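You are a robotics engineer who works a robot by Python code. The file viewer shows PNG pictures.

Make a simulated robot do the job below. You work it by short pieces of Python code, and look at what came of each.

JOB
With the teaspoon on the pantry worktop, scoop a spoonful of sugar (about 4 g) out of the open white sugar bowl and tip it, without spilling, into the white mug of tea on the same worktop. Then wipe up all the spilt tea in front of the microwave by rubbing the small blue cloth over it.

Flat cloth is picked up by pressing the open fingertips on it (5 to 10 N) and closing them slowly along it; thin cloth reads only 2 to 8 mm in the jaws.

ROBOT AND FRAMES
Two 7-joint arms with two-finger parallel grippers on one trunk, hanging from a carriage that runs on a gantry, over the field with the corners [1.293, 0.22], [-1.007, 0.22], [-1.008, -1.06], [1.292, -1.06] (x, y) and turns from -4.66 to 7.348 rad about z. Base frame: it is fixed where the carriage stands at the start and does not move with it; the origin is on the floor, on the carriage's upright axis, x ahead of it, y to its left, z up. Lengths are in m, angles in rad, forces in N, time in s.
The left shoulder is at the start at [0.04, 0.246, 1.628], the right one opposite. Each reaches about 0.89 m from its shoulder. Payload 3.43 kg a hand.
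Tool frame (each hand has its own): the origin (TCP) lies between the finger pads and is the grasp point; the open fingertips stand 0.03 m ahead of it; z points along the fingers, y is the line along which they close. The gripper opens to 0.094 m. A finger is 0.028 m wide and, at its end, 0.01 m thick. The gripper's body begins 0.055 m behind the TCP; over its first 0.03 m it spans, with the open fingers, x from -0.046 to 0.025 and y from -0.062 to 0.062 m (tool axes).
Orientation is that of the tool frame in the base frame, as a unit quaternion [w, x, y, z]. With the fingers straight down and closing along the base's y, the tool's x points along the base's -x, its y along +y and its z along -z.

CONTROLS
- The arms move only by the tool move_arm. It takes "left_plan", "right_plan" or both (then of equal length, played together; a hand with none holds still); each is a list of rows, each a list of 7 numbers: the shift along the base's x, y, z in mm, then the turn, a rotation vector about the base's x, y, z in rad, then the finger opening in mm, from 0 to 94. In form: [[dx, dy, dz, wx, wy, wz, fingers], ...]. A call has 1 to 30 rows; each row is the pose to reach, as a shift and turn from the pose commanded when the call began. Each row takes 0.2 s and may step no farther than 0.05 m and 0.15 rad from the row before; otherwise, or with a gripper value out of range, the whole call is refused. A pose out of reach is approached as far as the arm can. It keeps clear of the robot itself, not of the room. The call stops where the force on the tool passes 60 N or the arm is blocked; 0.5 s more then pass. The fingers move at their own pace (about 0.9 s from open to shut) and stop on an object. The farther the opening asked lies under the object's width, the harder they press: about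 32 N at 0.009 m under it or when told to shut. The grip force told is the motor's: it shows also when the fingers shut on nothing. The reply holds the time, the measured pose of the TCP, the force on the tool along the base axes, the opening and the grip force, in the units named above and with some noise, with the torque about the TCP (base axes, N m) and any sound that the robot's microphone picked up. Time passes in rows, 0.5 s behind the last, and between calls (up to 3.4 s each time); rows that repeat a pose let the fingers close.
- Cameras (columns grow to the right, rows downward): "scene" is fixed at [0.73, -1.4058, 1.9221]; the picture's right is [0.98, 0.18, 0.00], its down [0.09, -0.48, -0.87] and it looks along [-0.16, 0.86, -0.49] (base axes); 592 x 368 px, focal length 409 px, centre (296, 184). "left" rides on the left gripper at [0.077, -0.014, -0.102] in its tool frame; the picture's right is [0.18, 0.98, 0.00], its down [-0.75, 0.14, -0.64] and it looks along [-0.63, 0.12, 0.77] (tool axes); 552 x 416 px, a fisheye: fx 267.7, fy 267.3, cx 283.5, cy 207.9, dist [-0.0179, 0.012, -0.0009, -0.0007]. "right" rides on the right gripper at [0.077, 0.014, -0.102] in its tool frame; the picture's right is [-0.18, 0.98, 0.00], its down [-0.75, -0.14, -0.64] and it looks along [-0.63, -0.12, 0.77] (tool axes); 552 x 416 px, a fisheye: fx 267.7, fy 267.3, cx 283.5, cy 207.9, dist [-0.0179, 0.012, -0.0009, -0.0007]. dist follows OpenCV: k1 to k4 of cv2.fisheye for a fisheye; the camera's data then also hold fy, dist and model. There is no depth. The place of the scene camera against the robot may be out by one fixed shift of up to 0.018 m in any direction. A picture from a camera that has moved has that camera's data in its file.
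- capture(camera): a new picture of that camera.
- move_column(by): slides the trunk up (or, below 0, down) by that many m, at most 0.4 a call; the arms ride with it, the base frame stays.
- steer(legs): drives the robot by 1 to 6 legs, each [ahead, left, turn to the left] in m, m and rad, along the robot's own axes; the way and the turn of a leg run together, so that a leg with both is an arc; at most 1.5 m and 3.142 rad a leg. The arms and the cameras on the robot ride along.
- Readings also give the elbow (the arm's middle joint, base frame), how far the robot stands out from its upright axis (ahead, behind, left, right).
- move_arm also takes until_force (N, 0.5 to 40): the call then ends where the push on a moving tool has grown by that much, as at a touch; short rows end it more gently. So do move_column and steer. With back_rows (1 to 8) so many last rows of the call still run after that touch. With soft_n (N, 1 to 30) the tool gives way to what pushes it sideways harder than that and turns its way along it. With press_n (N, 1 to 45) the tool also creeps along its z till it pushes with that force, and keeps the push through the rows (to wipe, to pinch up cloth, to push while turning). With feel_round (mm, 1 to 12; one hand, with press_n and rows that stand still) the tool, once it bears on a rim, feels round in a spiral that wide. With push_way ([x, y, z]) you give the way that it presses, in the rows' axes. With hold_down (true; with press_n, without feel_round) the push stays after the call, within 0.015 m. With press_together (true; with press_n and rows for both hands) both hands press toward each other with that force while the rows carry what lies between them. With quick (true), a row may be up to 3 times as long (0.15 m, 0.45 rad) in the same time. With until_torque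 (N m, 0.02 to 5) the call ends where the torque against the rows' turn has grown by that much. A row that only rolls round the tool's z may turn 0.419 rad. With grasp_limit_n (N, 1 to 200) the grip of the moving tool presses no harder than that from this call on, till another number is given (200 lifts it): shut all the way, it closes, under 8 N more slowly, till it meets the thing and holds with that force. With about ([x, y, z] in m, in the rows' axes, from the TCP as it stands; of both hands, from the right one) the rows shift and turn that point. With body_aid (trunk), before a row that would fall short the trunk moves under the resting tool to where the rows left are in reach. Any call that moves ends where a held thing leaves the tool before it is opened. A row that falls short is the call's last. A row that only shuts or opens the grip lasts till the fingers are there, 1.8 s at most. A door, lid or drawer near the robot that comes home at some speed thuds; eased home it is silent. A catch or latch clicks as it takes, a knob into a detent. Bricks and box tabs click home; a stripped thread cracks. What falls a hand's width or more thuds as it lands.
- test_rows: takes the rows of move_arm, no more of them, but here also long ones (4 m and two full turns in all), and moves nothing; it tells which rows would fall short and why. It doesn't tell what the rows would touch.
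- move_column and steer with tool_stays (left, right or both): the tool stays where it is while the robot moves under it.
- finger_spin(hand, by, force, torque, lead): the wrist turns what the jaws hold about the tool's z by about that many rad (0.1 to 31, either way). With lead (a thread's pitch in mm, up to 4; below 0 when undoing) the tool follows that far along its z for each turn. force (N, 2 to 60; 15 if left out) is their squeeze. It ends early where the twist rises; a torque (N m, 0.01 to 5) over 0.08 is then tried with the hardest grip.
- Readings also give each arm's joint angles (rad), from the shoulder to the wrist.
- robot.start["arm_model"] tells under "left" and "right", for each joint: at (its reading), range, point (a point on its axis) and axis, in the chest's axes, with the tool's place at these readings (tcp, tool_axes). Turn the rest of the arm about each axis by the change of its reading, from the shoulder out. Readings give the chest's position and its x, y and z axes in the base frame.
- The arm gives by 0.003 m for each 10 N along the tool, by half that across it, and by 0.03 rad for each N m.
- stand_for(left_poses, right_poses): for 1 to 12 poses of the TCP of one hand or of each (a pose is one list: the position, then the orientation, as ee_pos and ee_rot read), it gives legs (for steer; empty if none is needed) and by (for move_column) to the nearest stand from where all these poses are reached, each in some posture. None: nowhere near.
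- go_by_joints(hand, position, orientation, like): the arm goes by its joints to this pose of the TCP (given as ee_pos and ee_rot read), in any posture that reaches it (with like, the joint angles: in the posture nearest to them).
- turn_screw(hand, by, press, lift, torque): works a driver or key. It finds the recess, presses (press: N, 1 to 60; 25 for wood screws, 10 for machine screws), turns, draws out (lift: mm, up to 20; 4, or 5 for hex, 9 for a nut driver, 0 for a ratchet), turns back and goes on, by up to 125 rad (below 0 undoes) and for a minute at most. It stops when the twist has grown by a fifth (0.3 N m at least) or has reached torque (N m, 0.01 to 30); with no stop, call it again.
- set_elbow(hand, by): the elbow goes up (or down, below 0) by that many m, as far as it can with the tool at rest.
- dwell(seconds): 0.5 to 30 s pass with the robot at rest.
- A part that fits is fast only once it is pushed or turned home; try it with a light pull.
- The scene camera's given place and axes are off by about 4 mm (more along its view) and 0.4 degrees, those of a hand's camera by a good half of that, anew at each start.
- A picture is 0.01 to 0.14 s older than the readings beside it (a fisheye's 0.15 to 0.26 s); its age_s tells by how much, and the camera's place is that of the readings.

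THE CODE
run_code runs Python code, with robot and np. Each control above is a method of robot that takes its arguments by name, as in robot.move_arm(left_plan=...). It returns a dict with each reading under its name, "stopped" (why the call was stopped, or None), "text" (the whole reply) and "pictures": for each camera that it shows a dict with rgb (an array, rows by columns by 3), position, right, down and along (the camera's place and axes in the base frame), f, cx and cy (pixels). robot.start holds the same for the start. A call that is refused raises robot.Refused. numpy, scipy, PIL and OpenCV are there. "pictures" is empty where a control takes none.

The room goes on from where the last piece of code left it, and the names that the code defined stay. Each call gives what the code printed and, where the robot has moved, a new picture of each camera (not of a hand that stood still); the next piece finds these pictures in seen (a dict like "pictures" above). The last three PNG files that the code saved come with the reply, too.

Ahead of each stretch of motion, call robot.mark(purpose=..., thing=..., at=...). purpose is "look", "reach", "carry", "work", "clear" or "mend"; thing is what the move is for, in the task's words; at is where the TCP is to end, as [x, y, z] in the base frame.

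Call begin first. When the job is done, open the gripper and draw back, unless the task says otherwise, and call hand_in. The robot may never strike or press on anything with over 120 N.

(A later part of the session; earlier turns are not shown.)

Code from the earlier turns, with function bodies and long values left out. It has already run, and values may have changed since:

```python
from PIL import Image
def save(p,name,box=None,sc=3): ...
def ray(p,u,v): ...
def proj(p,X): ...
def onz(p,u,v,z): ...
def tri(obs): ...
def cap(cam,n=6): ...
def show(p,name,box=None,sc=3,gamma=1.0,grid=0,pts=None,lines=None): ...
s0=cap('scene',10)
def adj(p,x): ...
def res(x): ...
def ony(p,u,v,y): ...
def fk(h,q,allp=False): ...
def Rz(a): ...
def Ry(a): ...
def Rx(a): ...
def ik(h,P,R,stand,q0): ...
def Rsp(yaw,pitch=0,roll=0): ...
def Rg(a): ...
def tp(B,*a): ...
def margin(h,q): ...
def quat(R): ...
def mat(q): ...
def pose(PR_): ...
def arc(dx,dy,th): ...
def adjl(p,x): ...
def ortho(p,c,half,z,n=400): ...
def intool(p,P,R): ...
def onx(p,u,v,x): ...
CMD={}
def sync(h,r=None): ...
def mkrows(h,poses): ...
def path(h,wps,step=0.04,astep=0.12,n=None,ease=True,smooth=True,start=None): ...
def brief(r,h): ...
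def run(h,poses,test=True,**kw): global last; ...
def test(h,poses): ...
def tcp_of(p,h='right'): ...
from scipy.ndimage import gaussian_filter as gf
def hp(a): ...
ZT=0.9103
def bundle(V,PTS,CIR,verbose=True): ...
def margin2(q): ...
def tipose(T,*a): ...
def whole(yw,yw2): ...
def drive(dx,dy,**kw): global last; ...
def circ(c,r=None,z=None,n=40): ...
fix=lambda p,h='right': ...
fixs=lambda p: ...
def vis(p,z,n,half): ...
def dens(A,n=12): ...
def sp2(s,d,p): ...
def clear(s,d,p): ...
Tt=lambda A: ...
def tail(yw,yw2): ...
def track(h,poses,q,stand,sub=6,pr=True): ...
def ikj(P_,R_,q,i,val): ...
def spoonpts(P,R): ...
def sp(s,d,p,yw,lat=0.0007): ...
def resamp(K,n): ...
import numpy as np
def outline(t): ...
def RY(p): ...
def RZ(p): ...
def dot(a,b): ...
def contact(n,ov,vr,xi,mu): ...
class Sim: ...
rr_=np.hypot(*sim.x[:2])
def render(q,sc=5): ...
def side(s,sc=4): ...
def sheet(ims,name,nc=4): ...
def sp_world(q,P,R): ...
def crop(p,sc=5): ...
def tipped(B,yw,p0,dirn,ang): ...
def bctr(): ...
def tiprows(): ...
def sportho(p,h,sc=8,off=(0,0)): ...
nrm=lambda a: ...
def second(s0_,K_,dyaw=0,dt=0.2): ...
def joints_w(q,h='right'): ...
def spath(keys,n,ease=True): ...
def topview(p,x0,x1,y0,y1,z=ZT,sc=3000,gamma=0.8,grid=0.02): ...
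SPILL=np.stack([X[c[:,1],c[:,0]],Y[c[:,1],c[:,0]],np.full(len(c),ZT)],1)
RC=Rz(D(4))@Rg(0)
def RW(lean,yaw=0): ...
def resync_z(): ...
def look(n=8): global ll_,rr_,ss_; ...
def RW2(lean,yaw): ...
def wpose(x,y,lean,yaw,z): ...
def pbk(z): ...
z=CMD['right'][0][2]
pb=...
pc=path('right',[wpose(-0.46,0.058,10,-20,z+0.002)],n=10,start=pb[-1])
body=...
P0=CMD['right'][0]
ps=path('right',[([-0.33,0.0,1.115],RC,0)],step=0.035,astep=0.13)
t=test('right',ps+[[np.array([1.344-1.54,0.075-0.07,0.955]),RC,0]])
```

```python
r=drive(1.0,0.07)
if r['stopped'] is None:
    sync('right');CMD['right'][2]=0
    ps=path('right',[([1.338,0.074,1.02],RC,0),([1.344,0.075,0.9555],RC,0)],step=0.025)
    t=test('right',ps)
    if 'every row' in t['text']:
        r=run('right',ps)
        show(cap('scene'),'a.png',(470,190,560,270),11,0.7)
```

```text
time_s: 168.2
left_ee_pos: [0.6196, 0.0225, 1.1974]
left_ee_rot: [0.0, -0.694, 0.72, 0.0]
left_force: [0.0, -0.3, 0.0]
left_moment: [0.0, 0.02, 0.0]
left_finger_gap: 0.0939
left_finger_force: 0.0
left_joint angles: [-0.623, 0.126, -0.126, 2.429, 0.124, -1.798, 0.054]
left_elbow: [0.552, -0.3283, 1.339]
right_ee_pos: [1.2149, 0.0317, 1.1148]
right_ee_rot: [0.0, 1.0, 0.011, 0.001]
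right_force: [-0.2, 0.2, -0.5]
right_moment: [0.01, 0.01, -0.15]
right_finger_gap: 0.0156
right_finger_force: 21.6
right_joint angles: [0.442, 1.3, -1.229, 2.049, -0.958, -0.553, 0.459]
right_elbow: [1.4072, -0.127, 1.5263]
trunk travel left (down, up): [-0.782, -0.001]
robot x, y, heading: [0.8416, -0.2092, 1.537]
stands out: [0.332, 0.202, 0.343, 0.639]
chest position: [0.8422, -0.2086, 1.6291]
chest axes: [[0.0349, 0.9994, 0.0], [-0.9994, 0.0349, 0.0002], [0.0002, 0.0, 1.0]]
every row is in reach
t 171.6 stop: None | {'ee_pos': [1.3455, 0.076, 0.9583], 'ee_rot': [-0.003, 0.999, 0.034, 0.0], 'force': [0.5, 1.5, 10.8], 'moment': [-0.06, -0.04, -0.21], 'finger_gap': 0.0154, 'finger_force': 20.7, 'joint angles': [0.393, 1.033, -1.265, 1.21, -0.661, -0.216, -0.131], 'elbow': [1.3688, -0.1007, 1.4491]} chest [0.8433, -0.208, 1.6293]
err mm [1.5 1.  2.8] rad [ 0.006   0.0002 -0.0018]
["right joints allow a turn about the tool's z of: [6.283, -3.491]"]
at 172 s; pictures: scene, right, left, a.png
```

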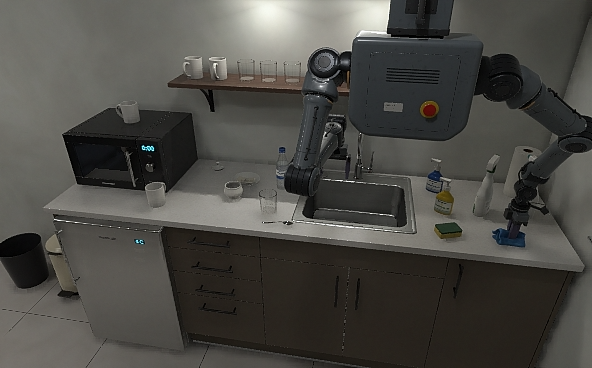

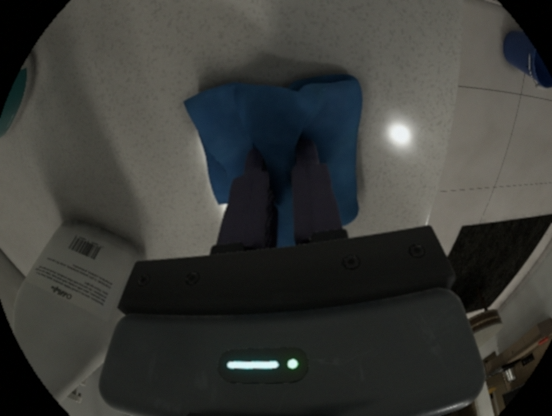

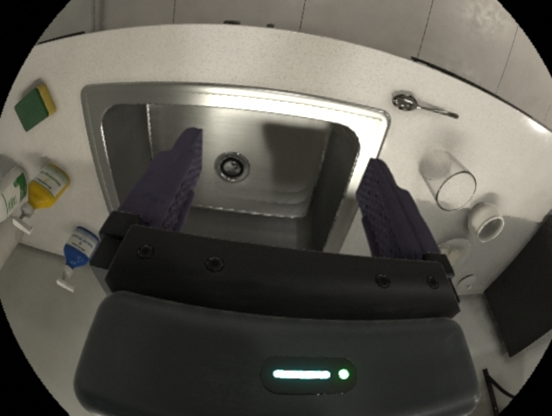

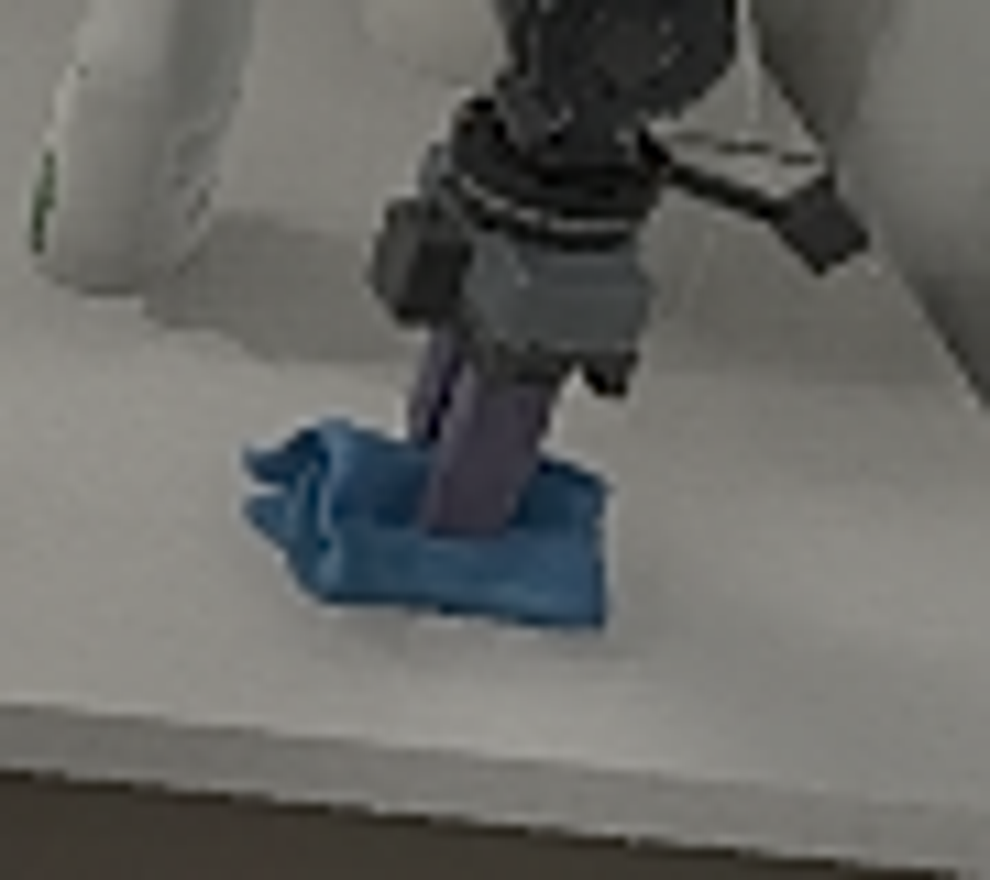

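```python
robot.mark(purpose='clear',thing='small blue cloth',at=[1.30,0.0,1.11])
P0=CMD['right'][0]+[0,0,0.001]
ps=[[P0,RC,62]]+path('right',[(P0+[0,-0.004,0.05],RC,66),([1.30,0.0,1.11],RC,94)],step=0.03,start=[P0,RC,62])
r=run('right',ps)
sE=cap('scene',12);rE=fix(cap('right'))
show(sE,'a.png',(30,90,592,290),2.8,0.7)
dif=np.abs(sE['rgb']/sE['rgb'][280:].mean()*s0['rgb'][280:].mean()-s0['rgb'])*4
show(dict(sE,rgb=dif),'b.png',(30,30,592,290),2.8,1)
topview(rE,1.22,1.5,-0.06,0.24,z=ZT+0.008)[0].save('c.png')
```

```text
t 174.4 stop: None | {'ee_pos': [1.3017, -0.0012, 1.1111], 'ee_rot': [0.001, 0.999, 0.034, 0.001], 'force': [0.8, -0.4, 0.9], 'moment': [-0.02, 0.0, 0.0], 'finger_gap': 0.092, 'finger_force': 0.0, 'joint angles': [0.309, 1.497, -1.213, 1.981, -0.735, -0.387, 0.19], 'elbow': [1.4258, -0.1632, 1.5788]} chest [0.843, -0.2084, 1.629]
err mm [ 1.7 -1.2  1.1] rad [-0.0019 -0.0021 -0.0018]
["right joints allow a turn about the tool's z of: [2.793, -3.142]"]
at 174 s; pictures: scene, right, a.png, b.png, c.png
```

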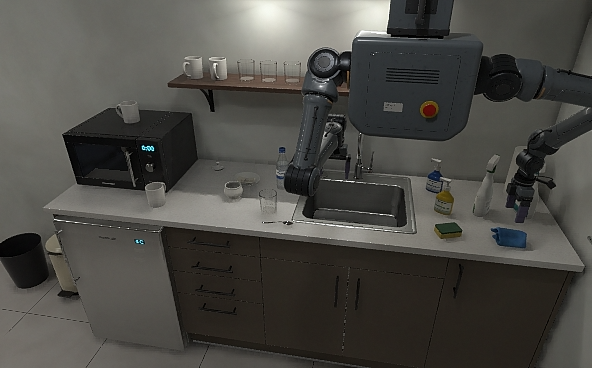

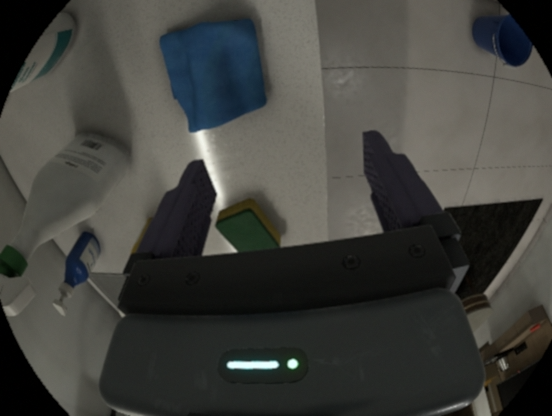

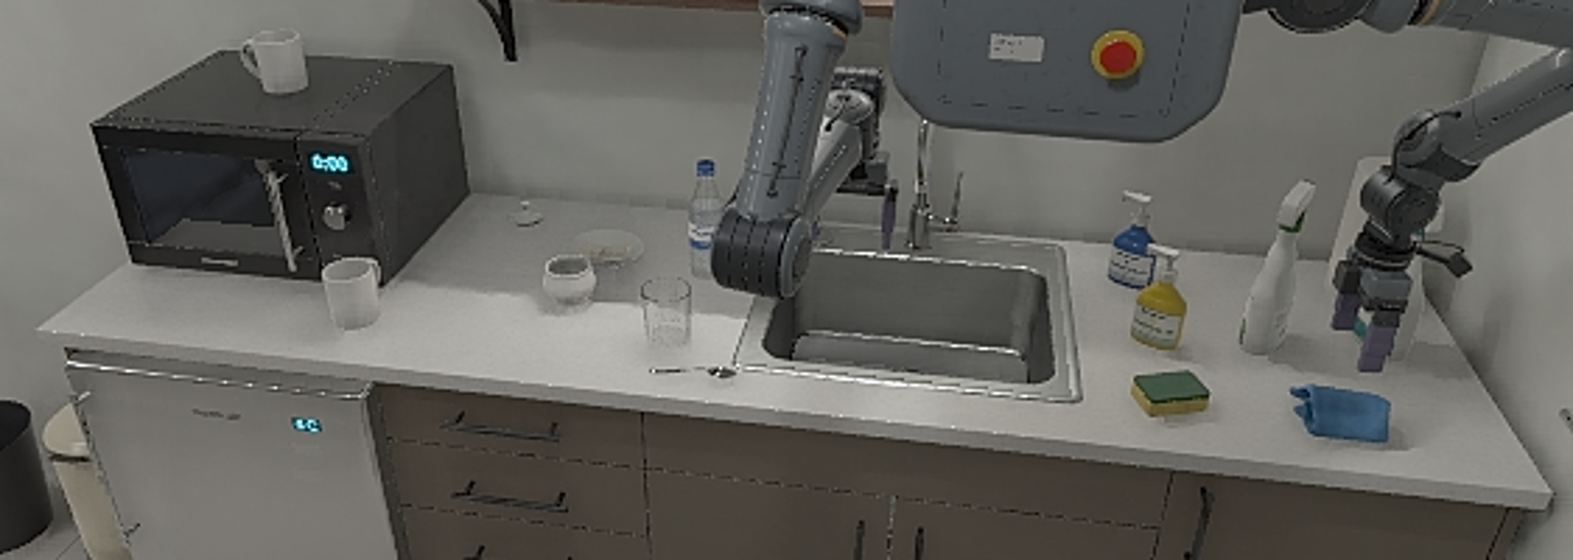

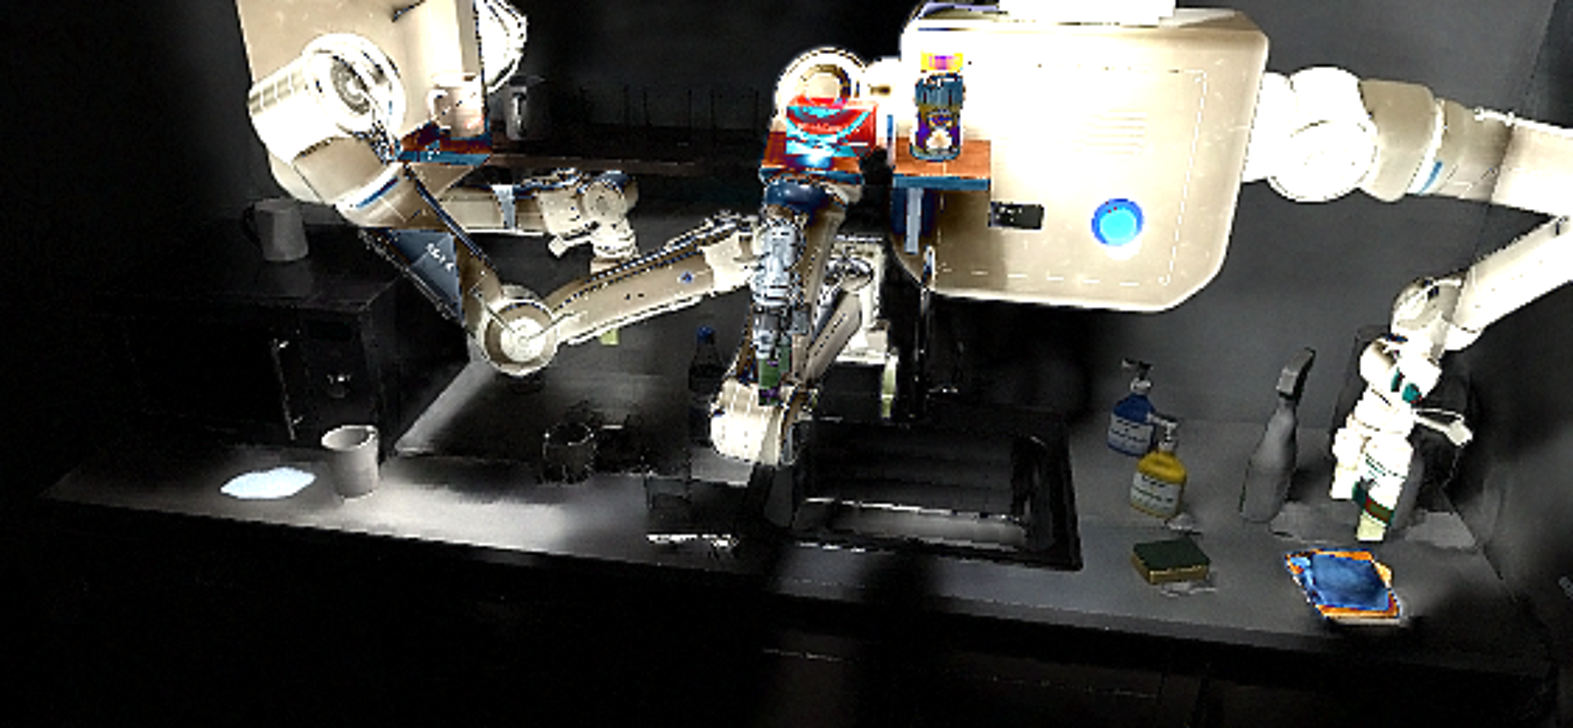

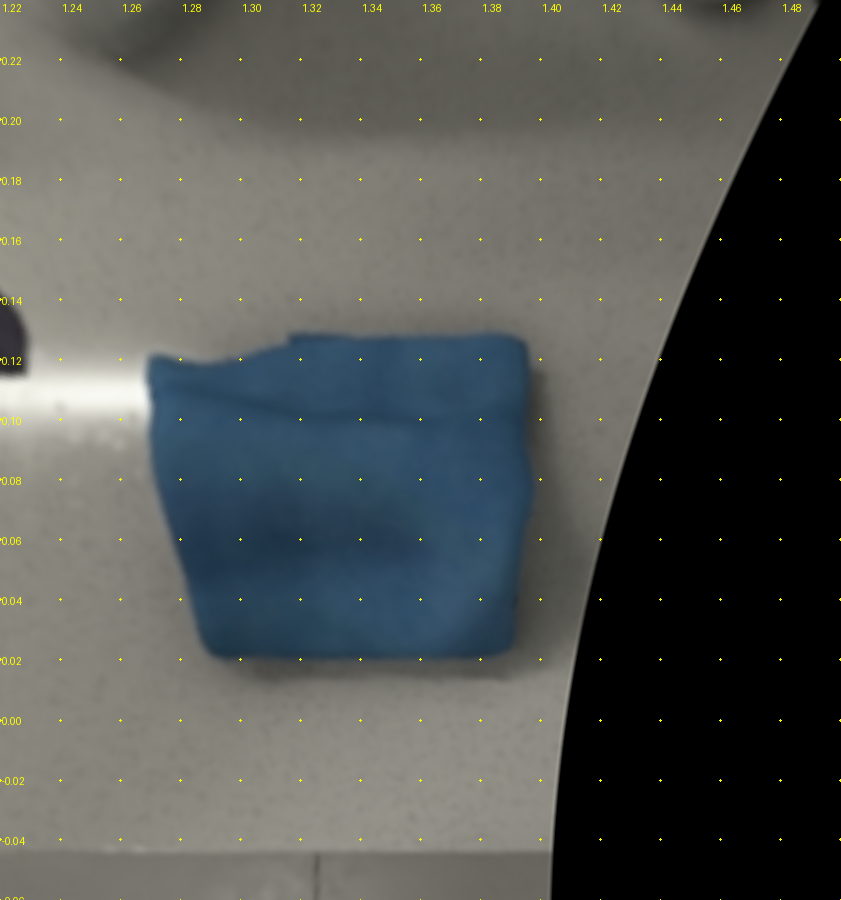

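Request:
hand_in()

```text
Handed in.
```

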